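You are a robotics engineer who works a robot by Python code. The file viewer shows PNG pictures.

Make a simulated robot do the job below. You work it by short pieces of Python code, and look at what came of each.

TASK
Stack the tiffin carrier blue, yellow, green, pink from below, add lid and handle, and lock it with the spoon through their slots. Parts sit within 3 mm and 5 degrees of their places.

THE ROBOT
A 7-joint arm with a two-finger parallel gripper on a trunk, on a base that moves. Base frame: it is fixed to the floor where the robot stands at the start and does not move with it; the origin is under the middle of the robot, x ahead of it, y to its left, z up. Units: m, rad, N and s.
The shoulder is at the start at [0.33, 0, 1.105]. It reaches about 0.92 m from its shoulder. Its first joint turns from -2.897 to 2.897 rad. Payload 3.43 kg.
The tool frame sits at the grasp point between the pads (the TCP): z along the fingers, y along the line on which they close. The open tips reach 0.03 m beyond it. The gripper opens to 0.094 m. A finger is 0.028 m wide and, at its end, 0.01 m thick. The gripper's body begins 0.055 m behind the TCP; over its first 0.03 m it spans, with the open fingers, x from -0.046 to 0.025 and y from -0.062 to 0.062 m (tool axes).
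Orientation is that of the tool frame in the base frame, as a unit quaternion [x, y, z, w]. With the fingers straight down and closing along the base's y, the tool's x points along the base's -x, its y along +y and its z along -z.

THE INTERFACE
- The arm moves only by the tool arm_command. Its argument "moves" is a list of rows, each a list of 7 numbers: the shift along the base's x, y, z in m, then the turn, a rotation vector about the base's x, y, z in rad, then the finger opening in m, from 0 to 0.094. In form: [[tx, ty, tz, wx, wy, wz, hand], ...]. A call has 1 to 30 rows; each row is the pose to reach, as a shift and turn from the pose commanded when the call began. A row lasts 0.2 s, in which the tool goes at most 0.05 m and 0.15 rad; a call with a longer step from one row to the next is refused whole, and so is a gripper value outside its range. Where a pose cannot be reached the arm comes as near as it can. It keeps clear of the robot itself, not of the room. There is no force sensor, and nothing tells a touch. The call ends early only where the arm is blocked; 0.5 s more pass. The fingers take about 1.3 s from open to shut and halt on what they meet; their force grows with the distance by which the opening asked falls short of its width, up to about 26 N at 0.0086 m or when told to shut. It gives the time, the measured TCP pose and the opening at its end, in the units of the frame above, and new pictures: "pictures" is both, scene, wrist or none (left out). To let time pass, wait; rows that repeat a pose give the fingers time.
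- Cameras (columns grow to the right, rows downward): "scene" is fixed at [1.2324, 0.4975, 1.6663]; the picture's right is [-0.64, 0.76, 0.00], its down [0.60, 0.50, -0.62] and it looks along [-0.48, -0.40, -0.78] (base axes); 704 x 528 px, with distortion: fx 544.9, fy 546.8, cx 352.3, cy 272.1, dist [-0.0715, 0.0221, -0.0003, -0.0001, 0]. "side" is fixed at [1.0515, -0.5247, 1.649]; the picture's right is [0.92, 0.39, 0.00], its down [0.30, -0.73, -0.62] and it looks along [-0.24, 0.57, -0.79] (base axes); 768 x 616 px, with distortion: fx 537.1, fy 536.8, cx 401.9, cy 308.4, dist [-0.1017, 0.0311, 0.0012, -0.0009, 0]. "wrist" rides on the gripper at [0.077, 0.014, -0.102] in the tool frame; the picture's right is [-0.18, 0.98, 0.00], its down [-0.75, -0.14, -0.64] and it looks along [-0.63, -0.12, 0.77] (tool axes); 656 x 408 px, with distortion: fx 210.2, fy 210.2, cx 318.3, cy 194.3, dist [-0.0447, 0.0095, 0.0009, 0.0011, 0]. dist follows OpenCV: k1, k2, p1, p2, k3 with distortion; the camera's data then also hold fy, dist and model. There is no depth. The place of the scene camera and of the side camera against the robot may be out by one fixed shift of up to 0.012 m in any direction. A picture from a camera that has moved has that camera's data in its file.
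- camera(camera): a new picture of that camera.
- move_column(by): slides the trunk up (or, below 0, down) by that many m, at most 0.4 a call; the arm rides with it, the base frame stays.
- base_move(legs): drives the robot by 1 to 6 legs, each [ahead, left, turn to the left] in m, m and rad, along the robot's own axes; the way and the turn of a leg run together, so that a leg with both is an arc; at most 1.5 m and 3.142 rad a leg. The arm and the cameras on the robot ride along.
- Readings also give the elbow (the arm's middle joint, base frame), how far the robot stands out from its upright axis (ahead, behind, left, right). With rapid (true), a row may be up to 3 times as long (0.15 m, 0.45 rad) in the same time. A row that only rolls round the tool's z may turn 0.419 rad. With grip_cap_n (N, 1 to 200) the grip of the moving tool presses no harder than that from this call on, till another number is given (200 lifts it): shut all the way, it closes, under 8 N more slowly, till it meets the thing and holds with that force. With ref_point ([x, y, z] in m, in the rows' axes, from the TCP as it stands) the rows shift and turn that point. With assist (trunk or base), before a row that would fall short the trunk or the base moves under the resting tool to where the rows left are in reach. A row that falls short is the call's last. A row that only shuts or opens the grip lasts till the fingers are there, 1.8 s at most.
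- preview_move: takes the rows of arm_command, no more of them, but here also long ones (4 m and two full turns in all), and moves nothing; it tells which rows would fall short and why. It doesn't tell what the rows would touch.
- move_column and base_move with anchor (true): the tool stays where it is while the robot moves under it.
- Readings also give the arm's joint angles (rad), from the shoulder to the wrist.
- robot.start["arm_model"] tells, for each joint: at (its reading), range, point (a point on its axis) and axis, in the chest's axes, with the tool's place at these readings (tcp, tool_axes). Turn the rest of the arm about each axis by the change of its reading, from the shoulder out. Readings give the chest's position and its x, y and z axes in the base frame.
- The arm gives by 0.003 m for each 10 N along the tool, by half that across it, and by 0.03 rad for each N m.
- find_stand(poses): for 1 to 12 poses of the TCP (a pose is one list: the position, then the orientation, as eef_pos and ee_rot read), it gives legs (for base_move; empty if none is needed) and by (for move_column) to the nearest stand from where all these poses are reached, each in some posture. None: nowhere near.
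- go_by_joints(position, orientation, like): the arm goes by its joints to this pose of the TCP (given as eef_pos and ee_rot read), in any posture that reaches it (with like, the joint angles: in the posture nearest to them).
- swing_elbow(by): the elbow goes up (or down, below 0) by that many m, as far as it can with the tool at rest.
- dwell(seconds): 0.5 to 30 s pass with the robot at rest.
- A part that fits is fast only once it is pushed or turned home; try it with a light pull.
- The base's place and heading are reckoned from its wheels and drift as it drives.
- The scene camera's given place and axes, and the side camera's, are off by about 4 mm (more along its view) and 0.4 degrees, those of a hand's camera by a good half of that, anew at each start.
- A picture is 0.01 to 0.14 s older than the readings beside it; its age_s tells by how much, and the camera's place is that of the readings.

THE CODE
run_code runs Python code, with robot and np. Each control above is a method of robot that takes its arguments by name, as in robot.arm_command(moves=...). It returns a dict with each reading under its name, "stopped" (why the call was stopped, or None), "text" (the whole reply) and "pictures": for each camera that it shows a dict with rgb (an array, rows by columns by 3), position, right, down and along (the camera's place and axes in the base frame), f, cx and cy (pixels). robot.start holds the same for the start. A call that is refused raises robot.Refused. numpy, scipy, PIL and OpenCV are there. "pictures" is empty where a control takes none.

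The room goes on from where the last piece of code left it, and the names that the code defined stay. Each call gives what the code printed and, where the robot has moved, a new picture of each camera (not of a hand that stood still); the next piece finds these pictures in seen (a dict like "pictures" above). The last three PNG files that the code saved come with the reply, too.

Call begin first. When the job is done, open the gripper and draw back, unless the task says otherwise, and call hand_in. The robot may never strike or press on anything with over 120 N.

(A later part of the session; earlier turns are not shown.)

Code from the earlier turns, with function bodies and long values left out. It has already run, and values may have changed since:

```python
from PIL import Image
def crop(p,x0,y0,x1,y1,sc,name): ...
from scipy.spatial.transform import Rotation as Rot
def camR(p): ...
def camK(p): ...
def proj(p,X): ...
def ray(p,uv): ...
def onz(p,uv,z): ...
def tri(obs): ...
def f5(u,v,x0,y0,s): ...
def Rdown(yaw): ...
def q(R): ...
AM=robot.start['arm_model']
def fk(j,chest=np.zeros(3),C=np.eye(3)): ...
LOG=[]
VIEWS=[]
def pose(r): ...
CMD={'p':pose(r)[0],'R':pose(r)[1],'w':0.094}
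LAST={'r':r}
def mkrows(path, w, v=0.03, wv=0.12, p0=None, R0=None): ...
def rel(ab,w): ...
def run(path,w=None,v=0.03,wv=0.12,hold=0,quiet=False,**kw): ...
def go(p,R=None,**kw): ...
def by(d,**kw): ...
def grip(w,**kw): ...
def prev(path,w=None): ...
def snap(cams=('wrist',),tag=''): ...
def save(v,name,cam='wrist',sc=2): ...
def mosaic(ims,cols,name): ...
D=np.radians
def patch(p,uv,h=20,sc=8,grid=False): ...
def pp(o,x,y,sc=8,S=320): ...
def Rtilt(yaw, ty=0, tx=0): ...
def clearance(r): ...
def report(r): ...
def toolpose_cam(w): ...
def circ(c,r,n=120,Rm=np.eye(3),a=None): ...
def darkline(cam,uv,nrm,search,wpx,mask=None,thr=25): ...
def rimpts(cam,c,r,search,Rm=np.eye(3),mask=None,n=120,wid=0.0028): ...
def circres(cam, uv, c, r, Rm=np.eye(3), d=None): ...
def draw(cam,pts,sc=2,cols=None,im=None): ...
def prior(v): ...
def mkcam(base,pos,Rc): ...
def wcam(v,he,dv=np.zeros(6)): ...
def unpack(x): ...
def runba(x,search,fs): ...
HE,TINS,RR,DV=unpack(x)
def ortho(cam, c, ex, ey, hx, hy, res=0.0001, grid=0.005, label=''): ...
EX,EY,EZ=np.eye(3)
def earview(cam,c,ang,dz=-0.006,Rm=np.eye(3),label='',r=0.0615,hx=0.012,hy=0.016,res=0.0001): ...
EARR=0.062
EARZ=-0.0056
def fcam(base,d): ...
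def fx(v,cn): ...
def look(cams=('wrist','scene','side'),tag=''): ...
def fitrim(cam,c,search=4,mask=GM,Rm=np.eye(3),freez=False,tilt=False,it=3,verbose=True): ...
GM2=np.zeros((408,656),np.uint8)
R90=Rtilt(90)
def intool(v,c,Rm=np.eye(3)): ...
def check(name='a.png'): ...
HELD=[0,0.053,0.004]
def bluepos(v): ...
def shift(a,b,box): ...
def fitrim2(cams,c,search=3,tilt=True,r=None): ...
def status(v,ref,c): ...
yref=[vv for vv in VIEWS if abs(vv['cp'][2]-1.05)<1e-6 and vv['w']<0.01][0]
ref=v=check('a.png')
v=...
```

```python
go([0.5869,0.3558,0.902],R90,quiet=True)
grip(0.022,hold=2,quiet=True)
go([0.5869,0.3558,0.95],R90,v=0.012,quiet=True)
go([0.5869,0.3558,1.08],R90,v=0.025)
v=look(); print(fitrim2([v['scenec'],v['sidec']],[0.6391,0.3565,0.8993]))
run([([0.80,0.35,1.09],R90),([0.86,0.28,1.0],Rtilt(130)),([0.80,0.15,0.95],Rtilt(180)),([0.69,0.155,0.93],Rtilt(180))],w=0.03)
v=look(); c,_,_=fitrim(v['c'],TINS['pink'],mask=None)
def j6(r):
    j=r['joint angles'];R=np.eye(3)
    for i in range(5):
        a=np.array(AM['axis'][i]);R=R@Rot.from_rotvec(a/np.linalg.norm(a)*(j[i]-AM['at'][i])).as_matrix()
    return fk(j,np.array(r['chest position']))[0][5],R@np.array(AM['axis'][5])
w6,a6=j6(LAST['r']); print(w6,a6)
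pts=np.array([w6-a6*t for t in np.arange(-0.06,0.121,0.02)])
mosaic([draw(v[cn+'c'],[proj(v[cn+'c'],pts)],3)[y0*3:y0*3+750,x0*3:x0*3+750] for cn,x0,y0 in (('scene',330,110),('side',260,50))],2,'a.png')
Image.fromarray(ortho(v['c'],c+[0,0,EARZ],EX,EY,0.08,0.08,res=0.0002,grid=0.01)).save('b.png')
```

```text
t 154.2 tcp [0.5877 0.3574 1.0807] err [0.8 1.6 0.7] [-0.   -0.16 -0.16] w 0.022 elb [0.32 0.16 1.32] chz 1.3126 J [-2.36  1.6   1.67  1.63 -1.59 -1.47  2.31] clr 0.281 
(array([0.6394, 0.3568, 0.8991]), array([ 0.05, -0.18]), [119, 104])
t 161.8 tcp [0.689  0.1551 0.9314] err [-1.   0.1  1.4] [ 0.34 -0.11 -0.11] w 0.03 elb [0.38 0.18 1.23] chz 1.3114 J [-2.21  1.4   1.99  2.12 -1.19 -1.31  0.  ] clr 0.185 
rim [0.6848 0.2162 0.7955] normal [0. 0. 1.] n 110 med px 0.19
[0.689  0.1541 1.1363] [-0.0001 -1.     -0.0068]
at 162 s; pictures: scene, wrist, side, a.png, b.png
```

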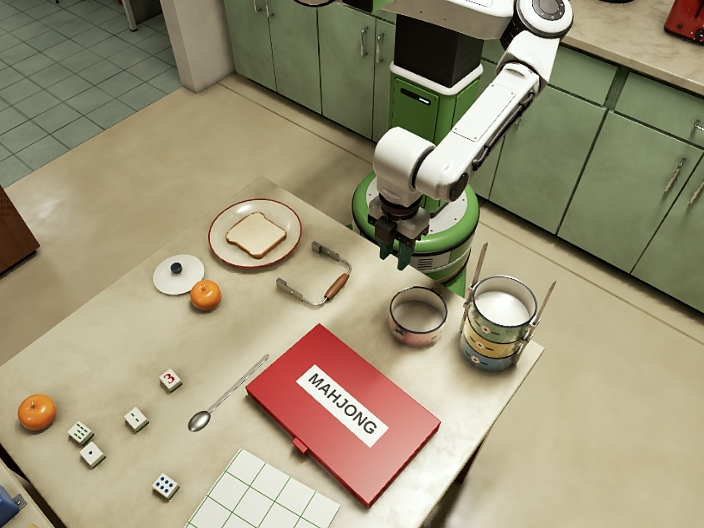

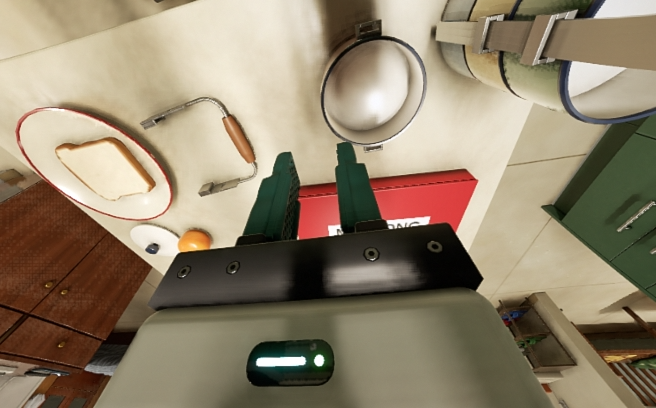

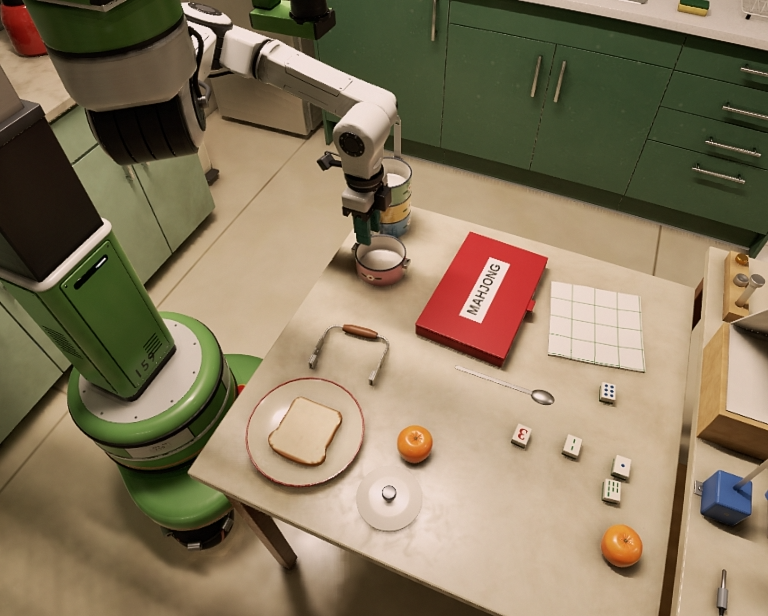

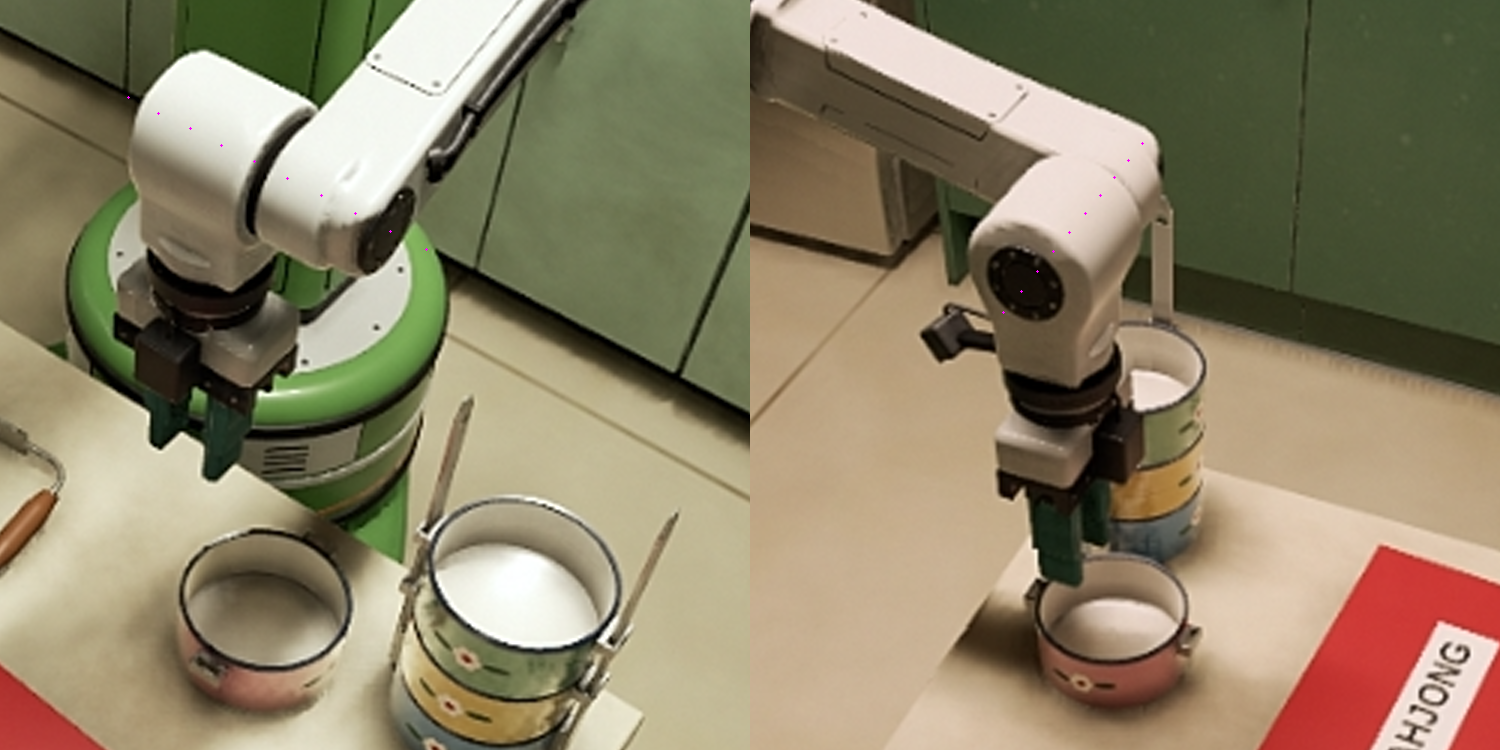

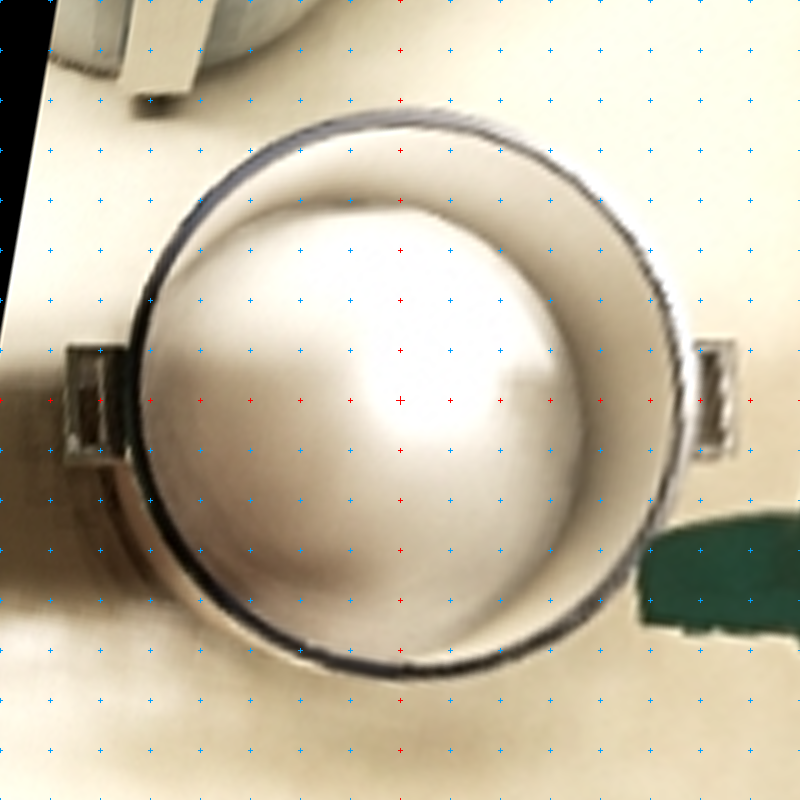

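```python
PK=TINS['pink']; RP=Rtilt(180.5); pp_=np.array([PK[0]-0.0001,PK[1]-0.0002,0])-RP[:,1]*0.053
def gap():
    w6,a6=j6(LAST['r']); g=min((np.array([0.639+dx,0.2937,z])-w6)@(-a6) for dx in(-.008,.008) for z in (0.96,1.007))-0.10
    print('  wrist',w6,'axis',a6,'gap %.3f'%g); return g
for z in (0.88,0.85,0.825):
    go(pp_+[0,0,z],RP,v=0.012)
    if gap()<0.018: break
v=look(); c,_,_=fitrim(v['c'],PK,mask=None)
mosaic([earview(v['c'],c,D(180.5),EARZ,r=EARR)],1,'a.png')
```

```text
t 163.5 tcp [0.6843 0.1642 0.8797] err [-1.1  0.7 -0.3] [ 0.23 -0.11 -0.16] w 0.03 elb [0.38 0.18 1.21] chz 1.3114 J [-2.21  1.33  2.07  2.02 -1.11 -1.25  0.05] clr 0.150 
  wrist [0.6843 0.1626 1.0851] axis [ 0.055  -0.9985 -0.0054] gap 0.032
t 164.9 tcp [0.6862 0.1648 0.8504] err [0.8 1.3 0.4] [ 0.34  0.   -0.16] w 0.03 elb [0.38 0.18 1.19] chz 1.3114 J [-2.2   1.28  2.11  1.96 -1.07 -1.22  0.07] clr 0.136 
  wrist [0.6859 0.1637 1.0562] axis [ 0.071  -0.9975 -0.0053] gap 0.032
t 166.3 tcp [0.6871 0.1658 0.826 ] err [1.7 2.3 1. ] [ 0.34  0.   -0.16] w 0.03 elb [0.39 0.17 1.17] chz 1.3114 J [-2.19  1.24  2.14  1.9  -1.03 -1.18  0.08] clr 0.128 
  wrist [0.6857 0.1638 1.0315] axis [ 0.087  -0.9962 -0.0064] gap 0.032
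rim [0.6852 0.2171 0.7955] normal [0. 0. 1.] n 102 med px 0.23
at 166 s; pictures: scene, wrist, side, a.png
```

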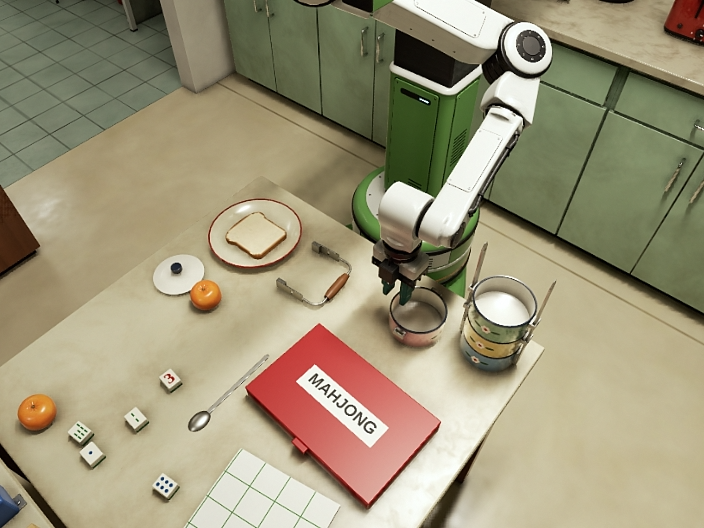

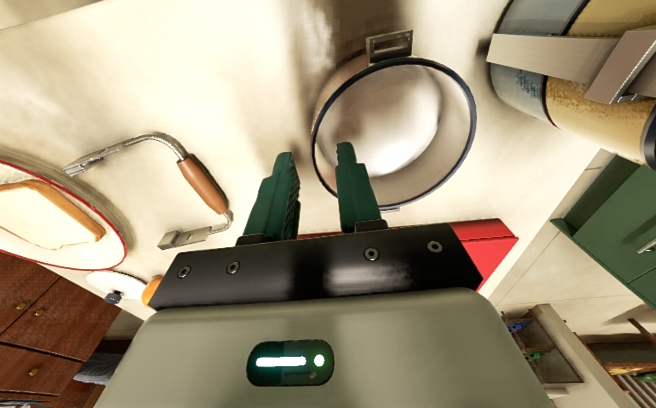

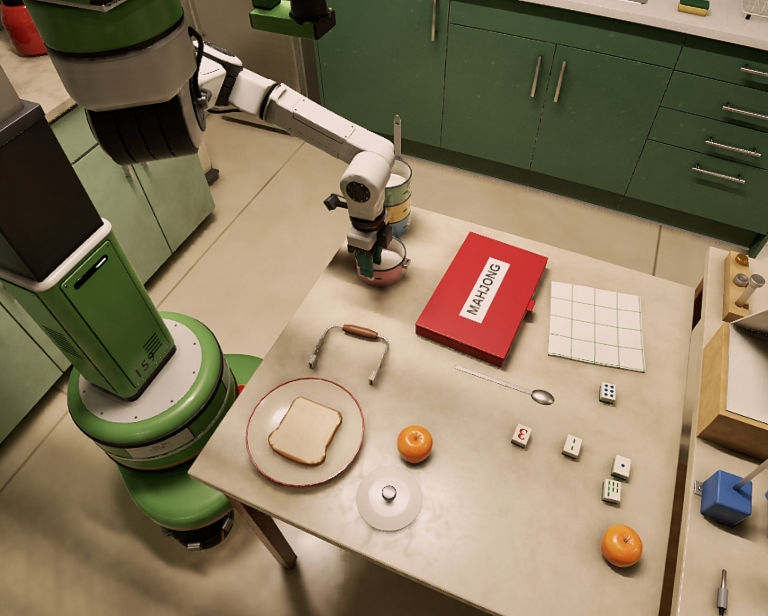

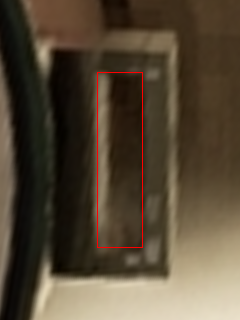

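```python
go(pp_+[-0.0002,-0.0003,0.7995],RP,v=0.01); gap()
grip(0.012,quiet=True); grip(0.0,hold=3)
by([0,0,0.02],v=0.01,quiet=True); by([0,-0.02,0.11],v=0.02); v=look()
fitrim(v['tc'],HELD,mask=GM2,freez=True,tilt=False,search=5); print(shift(yref,v,(380,38,432,76)))
run([([0.82,0.14,0.95],Rtilt(165)),([0.86,0.30,0.99],R90),([0.80,0.357,1.10],R90),([0.5866,0.3564,1.10],R90)])
v=check('a.png'); print(shift(yref,v,(380,38,432,76)), fitrim2([v['scenec'],v['sidec']],[0.6395,0.3572,1.096],search=4))
```

```text
t 167.6 tcp [0.6862 0.1633 0.7999] err [1.  0.1 0.4] [ 0.34  0.   -0.16] w 0.03 elb [0.4  0.17 1.16] chz 1.3114 J [-2.18  1.2   2.17  1.84 -1.   -1.15  0.1 ] clr 0.124 
  wrist [0.6863 0.1624 1.0048] axis [ 0.1006 -0.995  -0.0046] gap 0.034
t 169.8 tcp [0.6864 0.1633 0.8004] err [1.2 0.1 0.9] [ 0.    0.   -0.27] w 0.0066 elb [0.39 0.17 1.16] chz 1.3114 J [-2.18  1.2   2.17  1.84 -1.   -1.15  0.1 ] clr 0.124 
t 173.2 tcp [0.6847 0.1439 0.9308] err [-0.5  0.7  1.3] [ 0.    0.   -0.27] w 0.0066 elb [0.37 0.18 1.23] chz 1.3113 J [-2.22  1.39  2.    2.15 -1.17 -1.33 -0.02] clr 0.191 
rim [-0.      0.0533  0.0049] normal [0. 0. 1.] n 64 med px 0.17
[8.35 2.85 0.39]
t 181.5 tcp [0.5862 0.3572 1.0983] err [-0.4  0.8 -1.7] [-0.16  0.   -0.08] w 0.0066 elb [0.33 0.16 1.33] chz 1.3099 J [-2.37  1.65  1.66  1.64 -1.64 -1.47  2.31] clr 0.301 
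rim [0.     0.0534 0.0049] normal [-0.0008  0.0022  1.    ] n 58 med px 0.09
tin in base [0.6398 0.3564 1.0942]
[ 2.87 -0.5   0.99] (array([0.6386, 0.3573, 1.0948]), array([ 0.05, -0.5 ]), [108, 52])
at 181 s; pictures: scene, wrist, side, a.png
```

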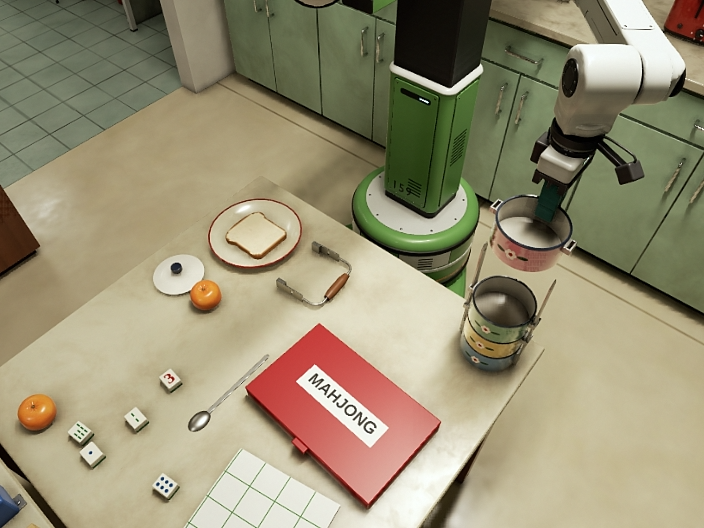

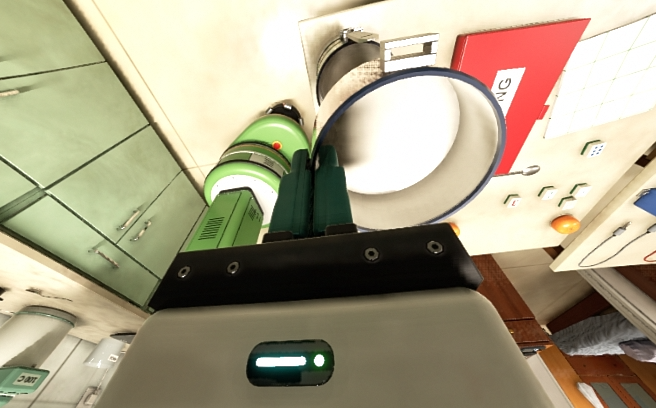

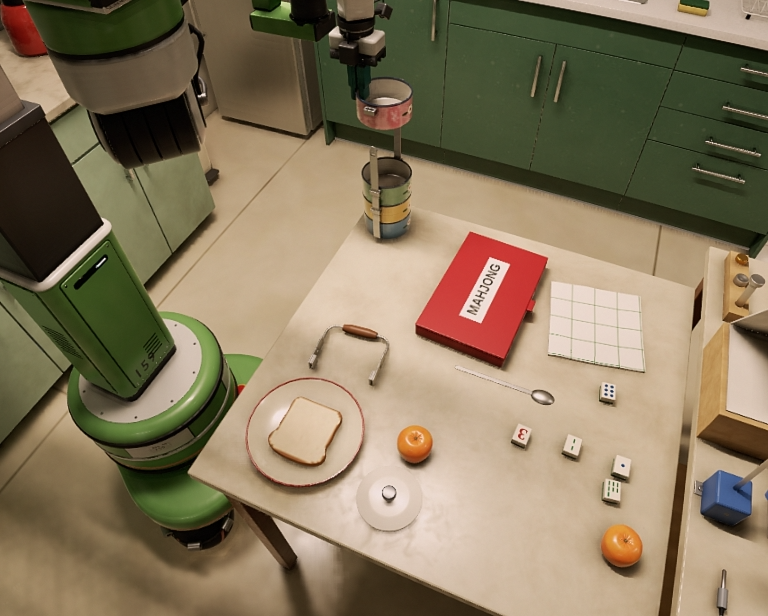

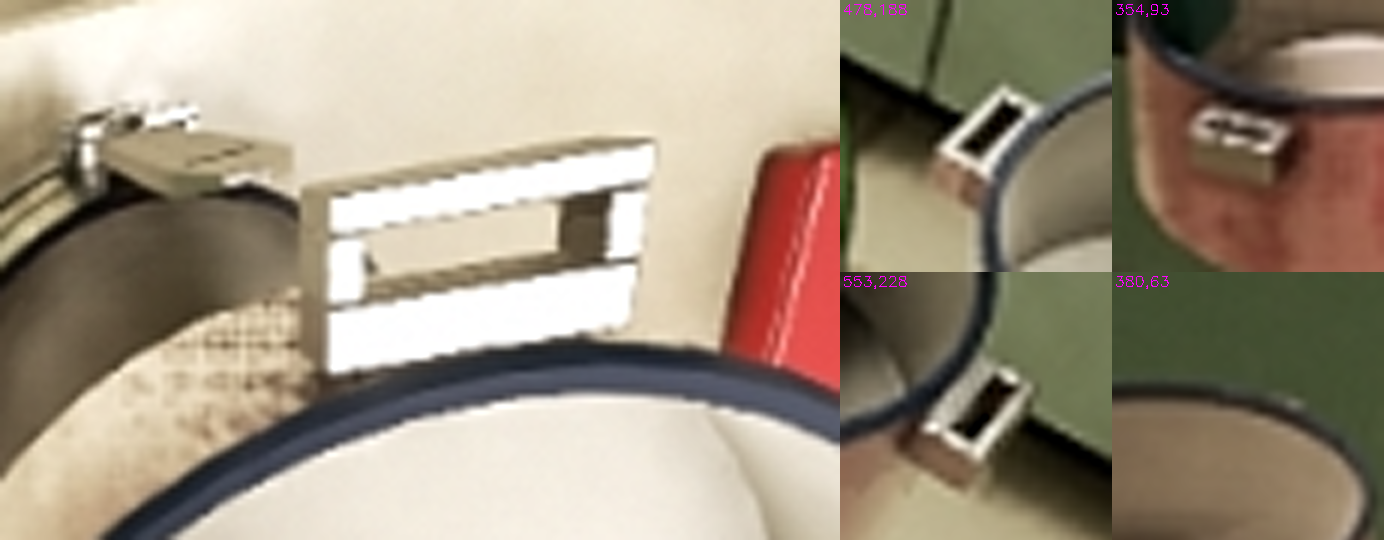

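```python
RK=Rtilt(91.15); dK=np.array([0,-0.00106,0])
go(dK+[0.5868,0.3565,1.045],RK,v=0.012,quiet=True)
go(dK+[0.5868,0.3565,1.027],RK,v=0.005); v=check('a.png'); print(fitrim2([v['scenec'],v['sidec']],[0.6395,0.3572,1.023],search=4))
```

```text
t 184.8 tcp [0.5857 0.3563 1.0265] err [-1.1  0.9 -0.5] [ 0.16 -0.16 -0.18] w 0.0066 elb [0.33 0.16 1.3 ] chz 1.3088 J [-2.35  1.56  1.77  1.62 -1.55 -1.37  2.29] clr 0.231 
rim [-0.0001  0.0536  0.0054] normal [0.0025 0.0115 0.9999] n 58 med px 0.12
tin in base [0.6405 0.3572 1.0215]
(array([0.6391, 0.3576, 1.0225]), array([ 0.23, -0.41]), [106, 48])
at 185 s; pictures: scene, wrist, side, a.png
```

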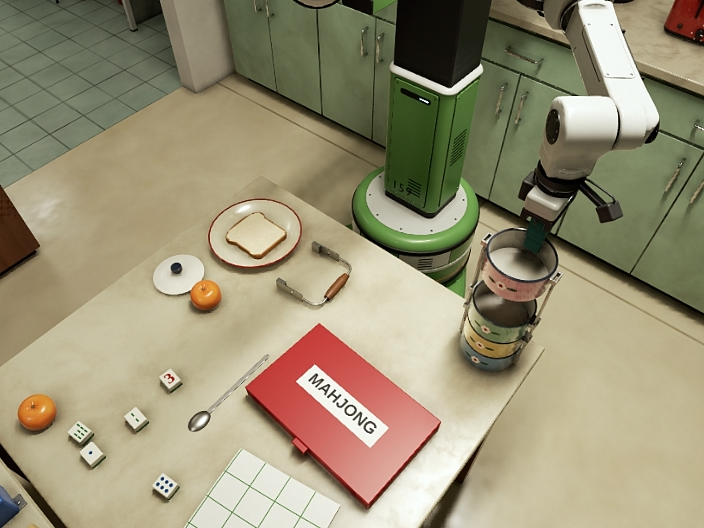

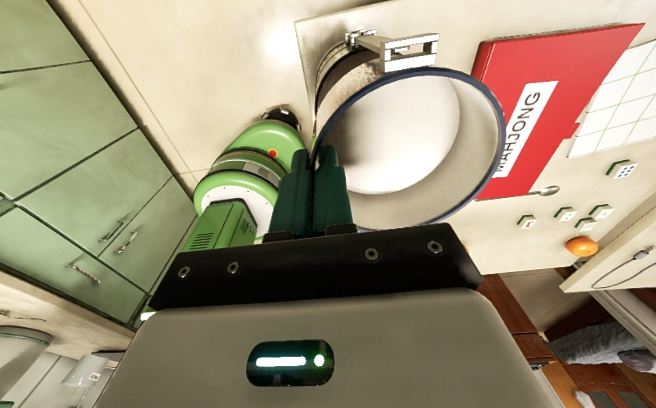

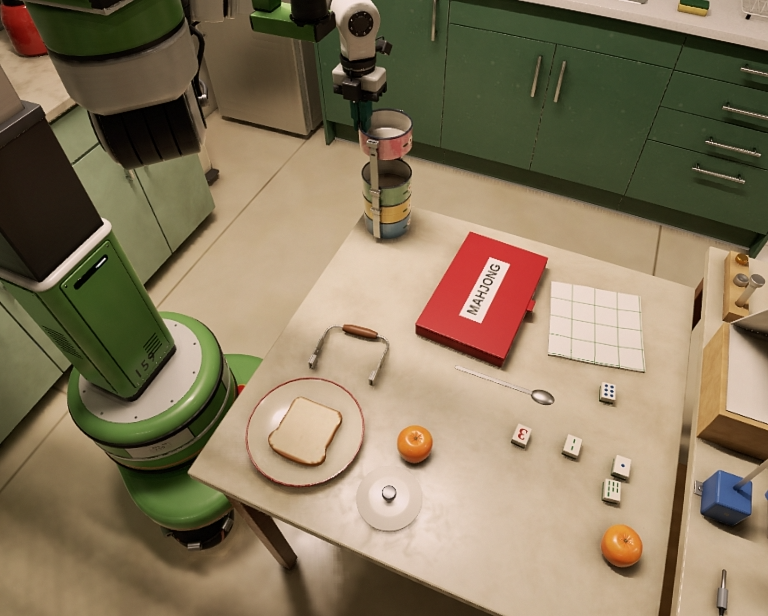

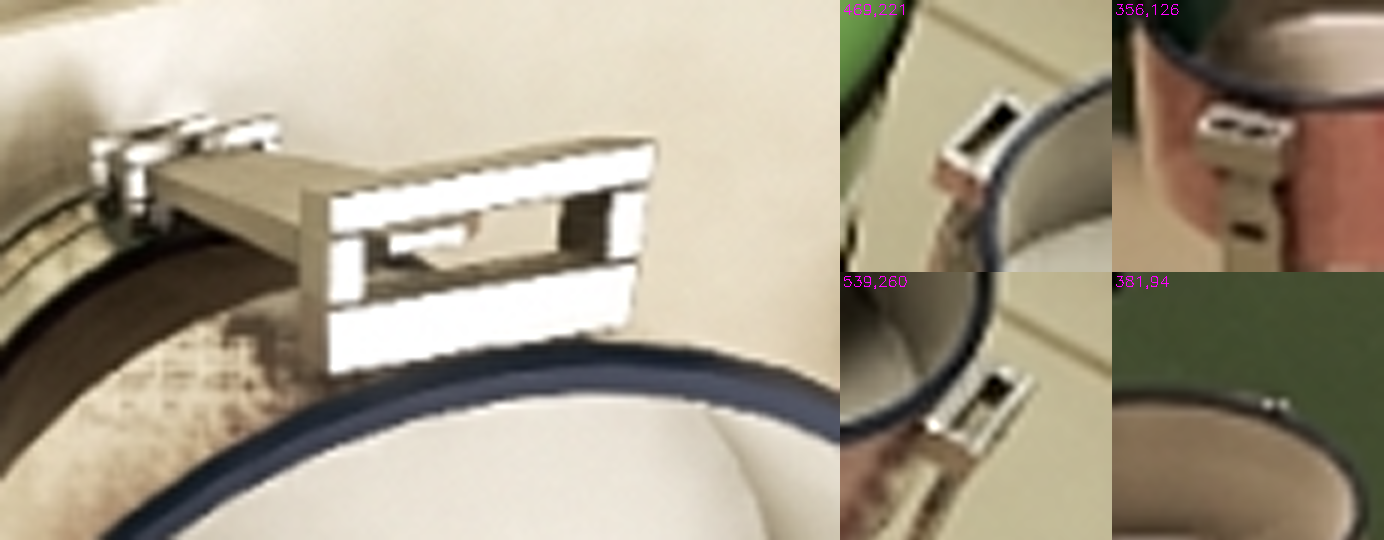

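```python
go(dK+[0.5867,0.3564,1.015],RK,v=0.003); v=check('a.png'); print(fitrim2([v['scenec'],v['sidec']],[0.6395,0.3572,1.011],search=4))
go(dK+[0.5867,0.3563,0.995],RK,v=0.004); v=check('b.png'); print(fitrim2([v['scenec'],v['sidec']],[0.6395,0.3572,0.991],search=4))
```

```text
t 186.4 tcp [0.5863 0.3552 1.0159] err [-0.4 -0.1  0.9] [ 0.16 -0.16 -0.18] w 0.0066 elb [0.33 0.16 1.29] chz 1.3088 J [-2.35  1.54  1.78  1.61 -1.53 -1.36  2.29] clr 0.220 
rim [-0.0003  0.0539  0.006 ] normal [-0.002   0.0169  0.9999] n 59 med px 0.13
tin in base [0.6408 0.3559 1.0101]
(array([0.6393, 0.3566, 1.0119]), array([ 0.37, -0.65]), [106, 40])
t 188.2 tcp [0.5854 0.3561 0.996 ] err [-1.3  0.9  1. ] [ 0.16 -0.16 -0.18] w 0.0066 elb [0.33 0.16 1.28] chz 1.3088 J [-2.34  1.51  1.8   1.59 -1.5  -1.34  2.29] clr 0.202 
rim [0.0003 0.0529 0.0039] normal [ 0.007  -0.0067  1.    ] n 58 med px 0.12
tin in base [0.6399 0.3572 0.9917]
(array([0.639 , 0.3576, 0.9915]), array([ 0.28, -0.57]), [107, 39])
at 188 s; pictures: scene, wrist, side, a.png, b.png
```

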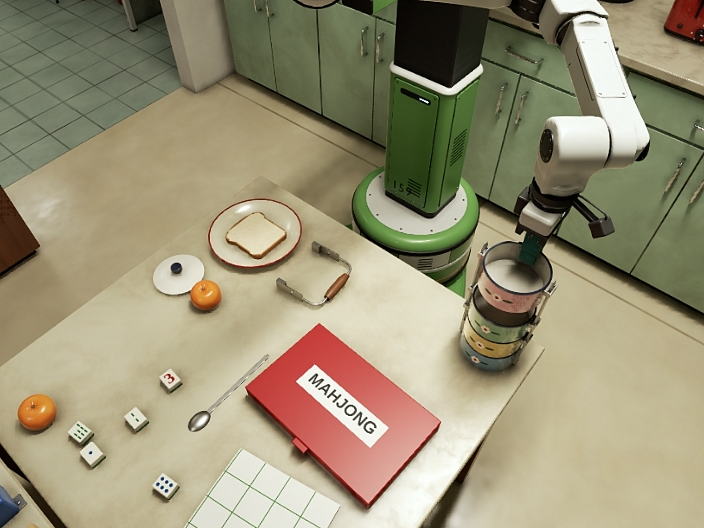

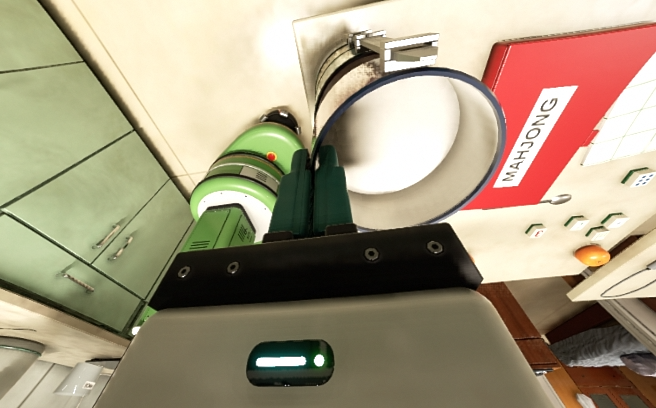

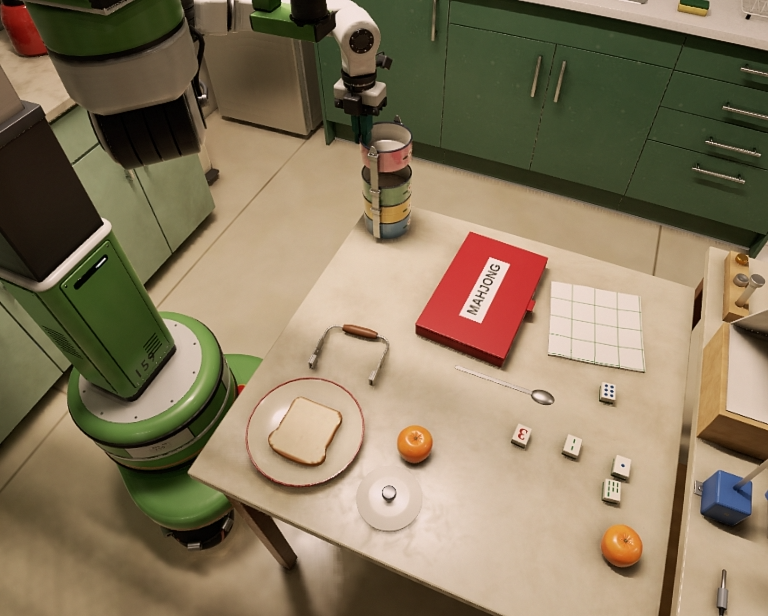

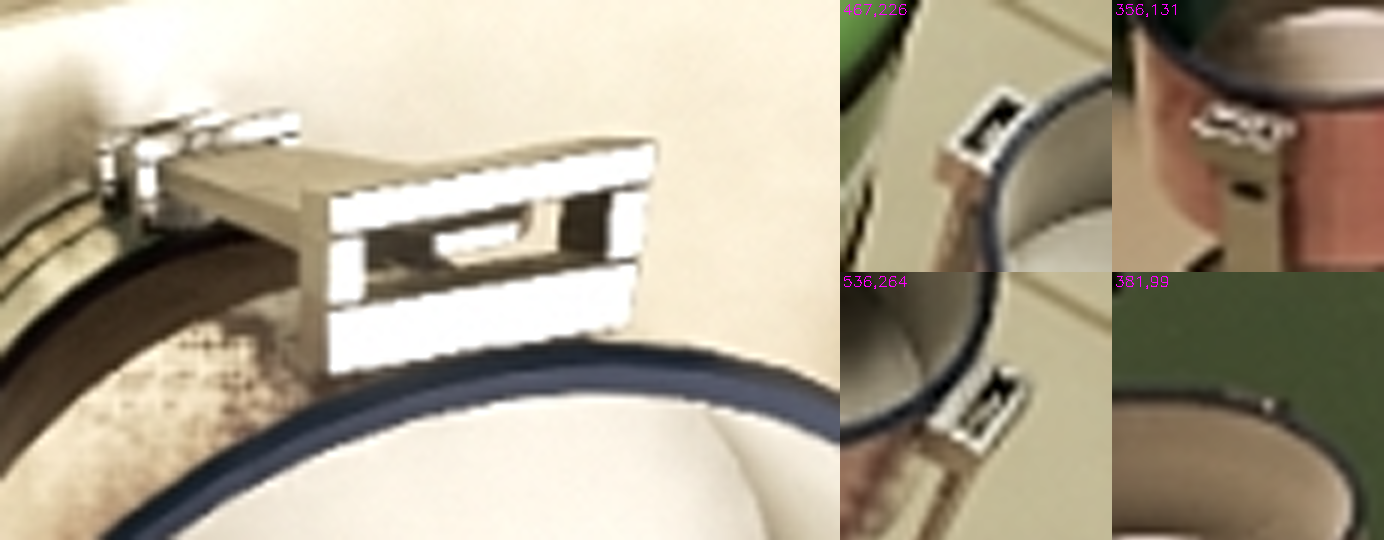

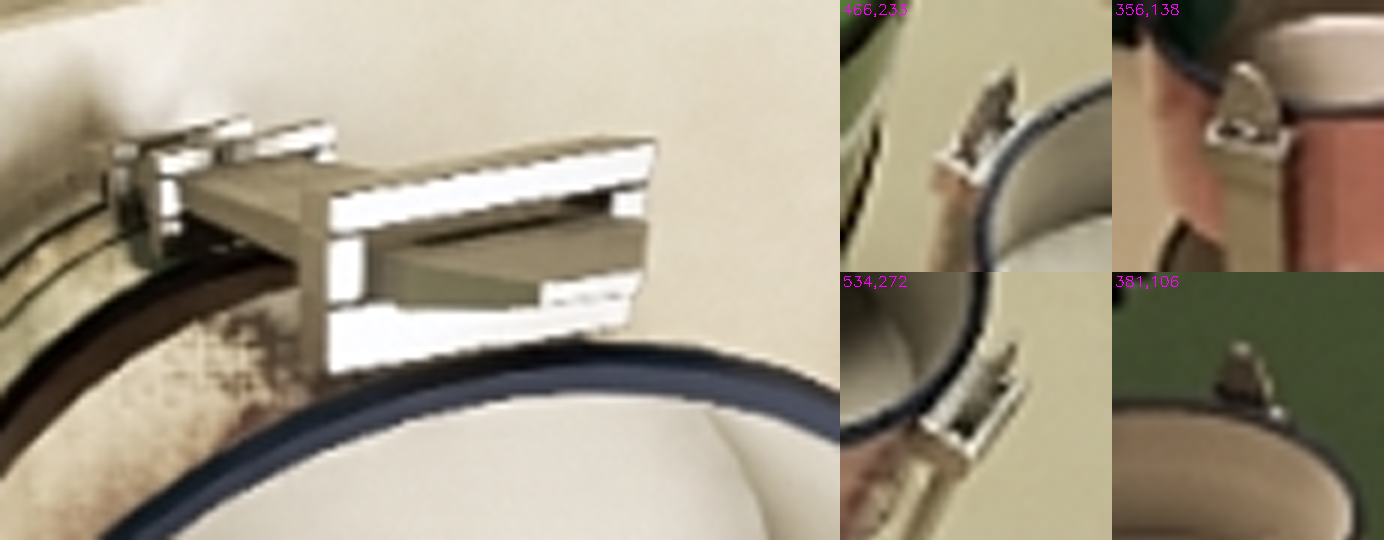

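```python
RK=Rtilt(91.5); dK=np.array([0,-0.0014,0])
go(dK+[0.5867,0.3558,0.966],RK,v=0.005); ref=v=check('a.png'); status(v,ref,[0.6393,0.3566,0.962])
for z in (0.960,0.957,0.9545,0.953):
    go(dK+[0.5867,0.3558,z],RK,v=0.002); v=look(); status(v,ref,[0.6393,0.3566,z-0.003])
```

```text
t 190.3 tcp [0.5867 0.3544 0.9672] err [0.  0.  1.2] [ 0.08 -0.08 -0.2 ] w 0.0066 elb [0.33 0.16 1.26] chz 1.3088 J [-2.34  1.46  1.83  1.57 -1.46 -1.31  2.29] clr 0.175 
rim [0.0003 0.053  0.0041] normal [ 0.0086 -0.0041  1.    ] n 57 med px 0.10
tin in base [0.6401 0.3561 0.9626]
   cmd z 0.9660 ear [0. 0. 1.] rim [0. 0. 1.] fit (array([0.6388, 0.3574, 0.9631]), array([ 0.26, -0.4 ]), [105, 37])
t 191.9 tcp [0.5854 0.3546 0.9606] err [-1.3  0.2  0.6] [ 0.08  0.08 -0.2 ] w 0.0066 elb [0.33 0.16 1.25] chz 1.3088 J [-2.34  1.45  1.84  1.56 -1.45 -1.3   2.29] clr 0.169 
   cmd z 0.9600 ear [ 0.13 -0.01  1.  ] rim [-0.07  0.03  1.  ] fit (array([0.6391, 0.3566, 0.9565]), array([ 0.12, -0.45]), [103, 43])
t 192.4 tcp [0.5872 0.3556 0.9583] err [0.5 1.2 1.3] [ 0.08  0.08 -0.2 ] w 0.0066 elb [0.34 0.16 1.25] chz 1.3088 J [-2.33  1.45  1.84  1.56 -1.45 -1.3   2.29] clr 0.167 
   cmd z 0.9570 ear [0.12 0.05 0.99] rim [-0.03 -0.06  1.  ] fit (array([0.6405, 0.3576, 0.9546]), array([ 0.45, -0.44]), [100, 52])
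t 193.0 tcp [0.5863 0.3555 0.9564] err [-0.4  1.1  1.9] [ 0.08  0.08 -0.2 ] w 0.0066 elb [0.34 0.16 1.25] chz 1.3089 J [-2.33  1.45  1.84  1.56 -1.44 -1.3   2.29] clr 0.165 
   cmd z 0.9545 ear [0.16 0.08 0.99] rim [-0.07 -0.07  1.  ] fit (array([0.6395, 0.3563, 0.9517]), array([ 0.1 , -0.38]), [104, 46])
t 193.5 tcp [0.5865 0.3558 0.9564] err [-0.2  1.4  3.4] [ 0.   0.  -0.2] w 0.0066 elb [0.34 0.16 1.25] chz 1.3089 J [-2.33  1.45  1.84  1.56 -1.44 -1.3   2.29] clr 0.165 
   cmd z 0.9530 ear [0.19 0.05 0.99] rim [-0.11 -0.06  1.  ] fit (array([0.6395, 0.3566, 0.9513]), array([-0.11, -0.29]), [102, 48])
at 194 s; pictures: scene, wrist, side, a.png
```

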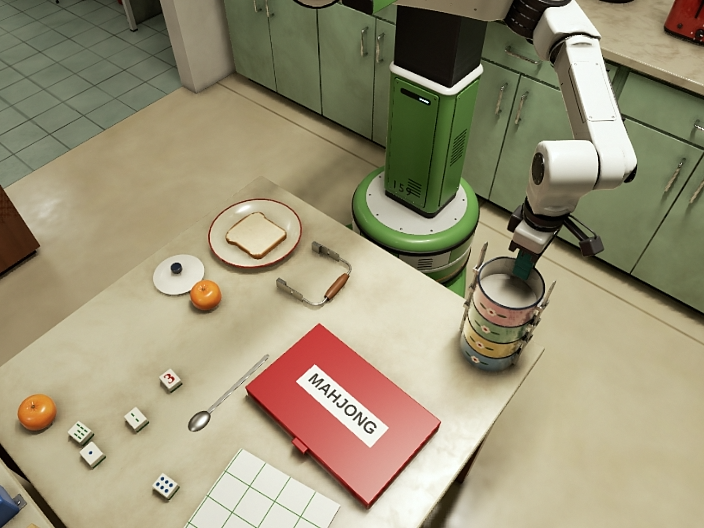

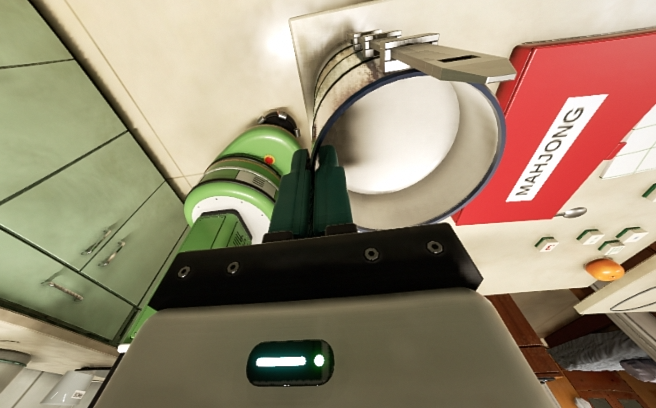

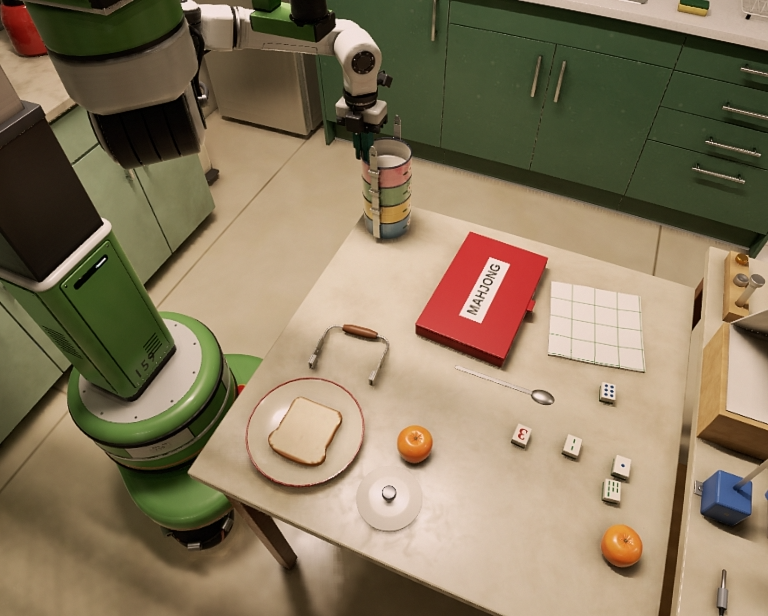

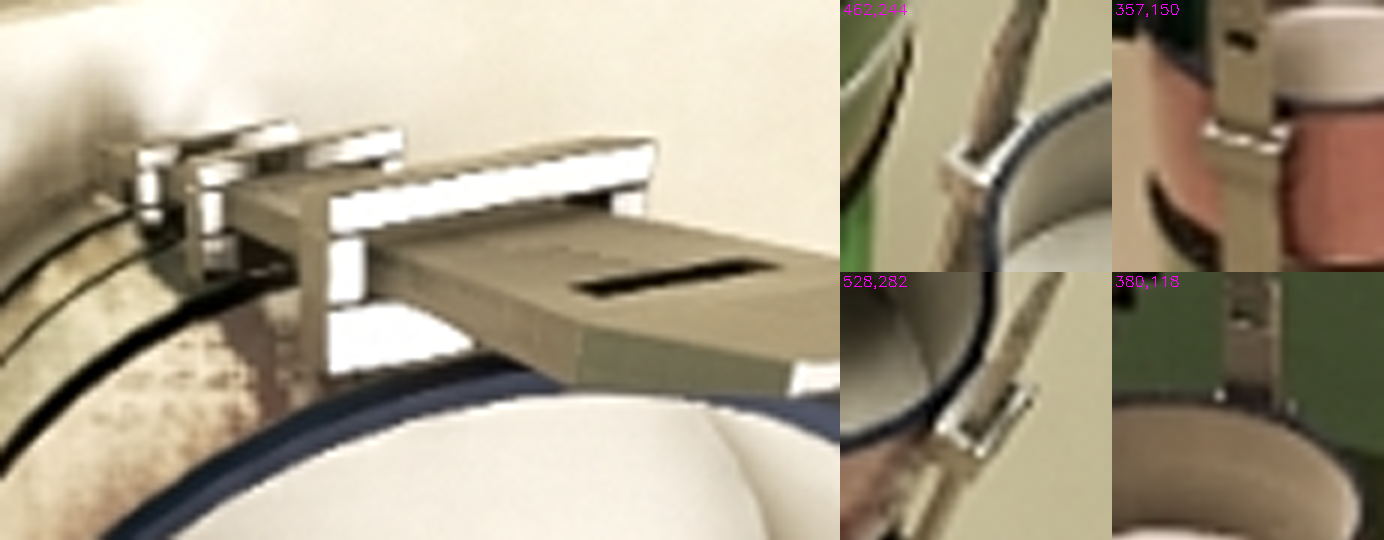

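```python
go(dK+[0.5867,0.3558,0.955],RK,quiet=True)
grip(0.022,hold=2,quiet=True)
go(dK+[0.5867,0.3558,1.0],RK,v=0.012,quiet=True)
go([0.5867,0.3558,1.07],R90,v=0.025)
v=look(); print(fitrim2([v['scenec'],v['sidec']],[0.6391,0.3565,0.9513]))
grip(0.094,quiet=True)
SV=[]
for p,a in [([0.625,0.33,1.065],(90,0,0)),([0.625,0.37,1.065],(90,-25,0)),([0.625,0.47,1.06],(90,-30,0))]:
    go(p,Rtilt(*a)); SV.append(look(tag='slot'))
go([0.64,0.40,1.09],Rtilt(120),quiet=True); go([0.64,0.38,1.09],Rtilt(270),quiet=True)
for p,a in [([0.655,0.385,1.065],(270,0,0)),([0.655,0.345,1.065],(270,-25,0)),([0.655,0.245,1.06],(270,-30,0))]:
    go(p,Rtilt(*a)); SV.append(look(tag='slot'))
mosaic([v['wrist']['rgb'] for v in SV],3,'a.png')
```

```text
t 198.2 tcp [0.5849 0.3562 1.0706] err [-1.8  0.4  0.6] [ 0.08  0.08 -0.16] w 0.0218 elb [0.32 0.16 1.32] chz 1.2982 J [-2.36  1.64  1.7   1.64 -1.63 -1.43  2.31] clr 0.272 
(array([0.6394, 0.3566, 0.9511]), array([-0.02, -0.08]), [117, 63])
t 200.9 tcp [0.6245 0.3316 1.0654] err [-0.5  1.6  0.4] [-0.08  0.24 -0.16] w 0.094 elb [0.34 0.17 1.31] chz 1.2982 J [-2.31  1.63  1.7   1.72 -1.61 -1.44  2.17] clr 0.258 
t 202.5 tcp [0.6248 0.3703 1.0656] err [-0.2  0.3  0.6] [-0.08 -0.11 -0.14] w 0.094 elb [0.41 0.21 1.28] chz 1.2961 J [-2.1   1.56  1.74  1.18 -1.89 -1.76  2.5 ] clr 0.240 
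clock: 204.2
eef_pos: [0.624, 0.4638, 1.0611]
ee_rot: [0.684, 0.685, -0.179, 0.179]
width: 0.094
joint angles: [-1.691, 1.513, 1.808, 0.258, -1.857, -1.963, 2.998]
elbow: [0.5565, 0.2398, 1.269]
out of reach, approached as far as the arm can: row 6 (row 6: joint 6, 7 at its end (1 is at the shoulder); short by 0.007 m and 0.0 rad)
joints allow a turn about the tool's z of: [0.0, -5.934]
trunk travel left (down, up): [-0.493, 0.117]
robot x, y, heading: [0.232, -0.1253, 0.004]
stands out: [0.54, 0.45, 0.752, 0.326]
chest position: [0.5619, -0.1291, 1.2974]
chest axes: [[1.0, 0.001, -0.0001], [-0.001, 1.0, -0.0002], [0.0001, 0.0002, 1.0]]
Traceback (most recent call last):
  File "code40", line 10, in <module>
    go(p,Rtilt(*a)); SV.append(look(tag='slot'))
    ~~^^^^^^^^^^^^^
  File "code6", line 38, in go
    def go(p,R=None,**kw): return run([(p,R)],**kw)
                                  ~~~^^^^^^^^^^^^^^
  File "code6", line 35, in run
    print(r['text']); CMD['p'],CMD['R']=pose(r); raise RuntimeError('stopped')
                                                 ^^^^^^^^^^^^^^^^^^^^^^^^^^^^^
RuntimeError: stopped
at 204 s; pictures: scene, wrist, side
```

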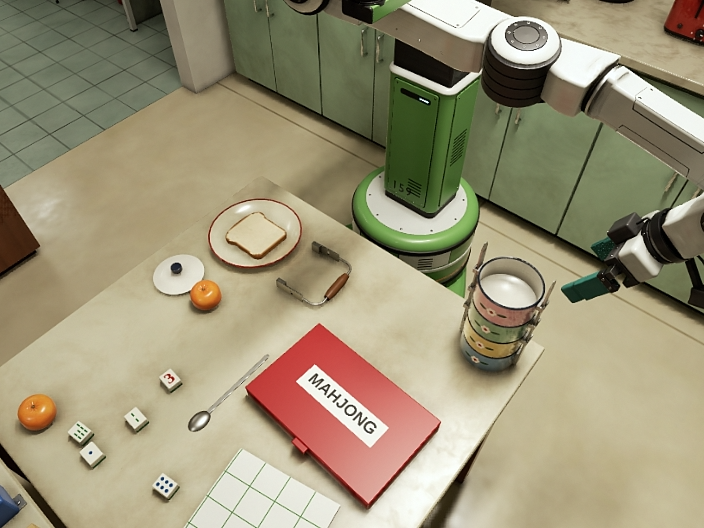

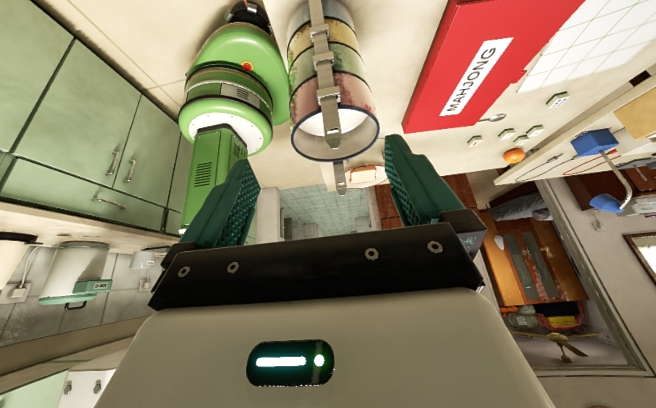

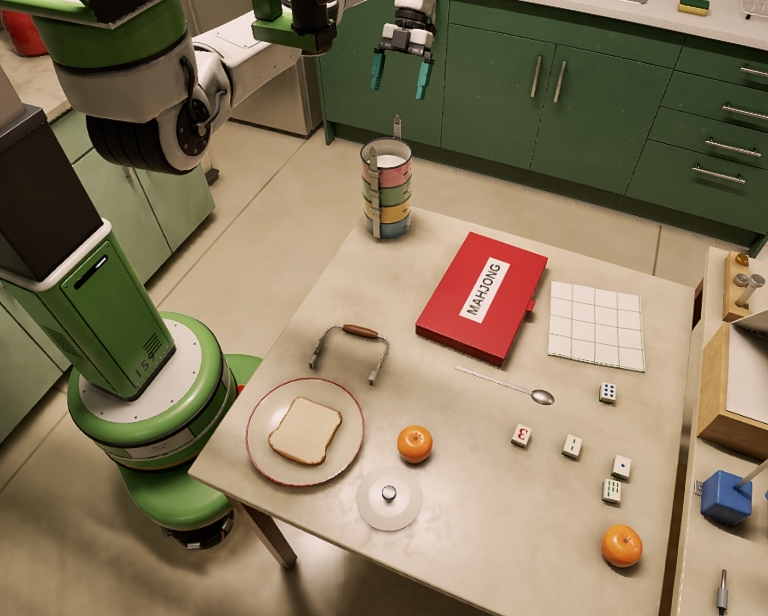

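```python
_run=run
def run(path,w=None,**kw):
    pth=[];R_=CMD['R']
    for p_,R1 in path:
        R_=R_ if R1 is None else R1; pth.append((np.array(p_,float),R_))
    if max(np.linalg.norm(p_-CMD['p'])+np.linalg.norm(R1-CMD['R'])*0.2 for p_,R1 in pth)>0.02:
        t=robot.preview_move(moves=rel(pth,CMD['w'] if w is None else w))['text']
        if 'every row is in reach' not in t: raise RuntimeError('preview: '+t)
    return _run(path,w=w,**kw)
SV.append(look(tag='slot'))
n0=len(LOG)
go([0.63,0.40,1.085],Rtilt(90,-15))
go([0.64,0.40,1.09],Rtilt(120)); go([0.64,0.38,1.09],Rtilt(180)); go([0.64,0.38,1.09],Rtilt(225)); go([0.64,0.38,1.09],Rtilt(270))
def errs(L): 
    e=np.array([np.r_[pose(r)[0]-p,Rot.from_matrix(pose(r)[1]@R.T).as_rotvec()] for p,R,r in L]); return e
e=errs(LOG[n0:]); e0=errs(LOG[30:n0-1]); print(e.mean(0),e0.mean(0))
```

```text
t 205.4 tcp [0.6296 0.4004 1.0849] err [-0.4  0.4 -0.1] [-0.27  0.    0.  ] w 0.094 elb [0.41 0.21 1.29] chz 1.3 J [-2.1   1.53  1.59  1.18 -1.71 -1.74  2.47] clr 0.270 
t 207.3 tcp [0.6404 0.4005 1.0909] err [0.4 0.5 0.9] [-0.21 -0.14 -0.  ] w 0.094 elb [0.38 0.2  1.31] chz 1.2893 J [-2.18  1.62  1.61  1.43 -1.63 -1.54  1.8 ] clr 0.281 
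t 209.7 tcp [0.6408 0.3812 1.0908] err [0.8 1.2 0.8] [ 0.23 -0.23  0.  ] w 0.094 elb [0.37 0.19 1.31] chz 1.2869 J [-2.21  1.63  1.62  1.52 -1.63 -1.52  0.7 ] clr 0.282 
t 212.0 tcp [0.6411 0.3805 1.09  ] err [1.1 0.5 0. ] [ 0.21  0.09 -0.08] w 0.094 elb [0.37 0.19 1.31] chz 1.2962 J [-2.21  1.63  1.64  1.52 -1.62 -1.5  -0.09] clr 0.282 
t 214.2 tcp [0.6411 0.3809 1.0899] err [ 1.1  0.9 -0.1] [ 0.24  0.08 -0.08] w 0.094 elb [0.37 0.19 1.32] chz 1.3039 J [-2.21  1.61  1.64  1.52 -1.61 -1.5  -0.88] clr 0.283 
[ 0.0006  0.0007  0.0003  0.0007 -0.0007 -0.0006] [-0.0003  0.0006  0.0005  0.0013 -0.0002 -0.0019]
at 214 s; pictures: scene, wrist, side
```

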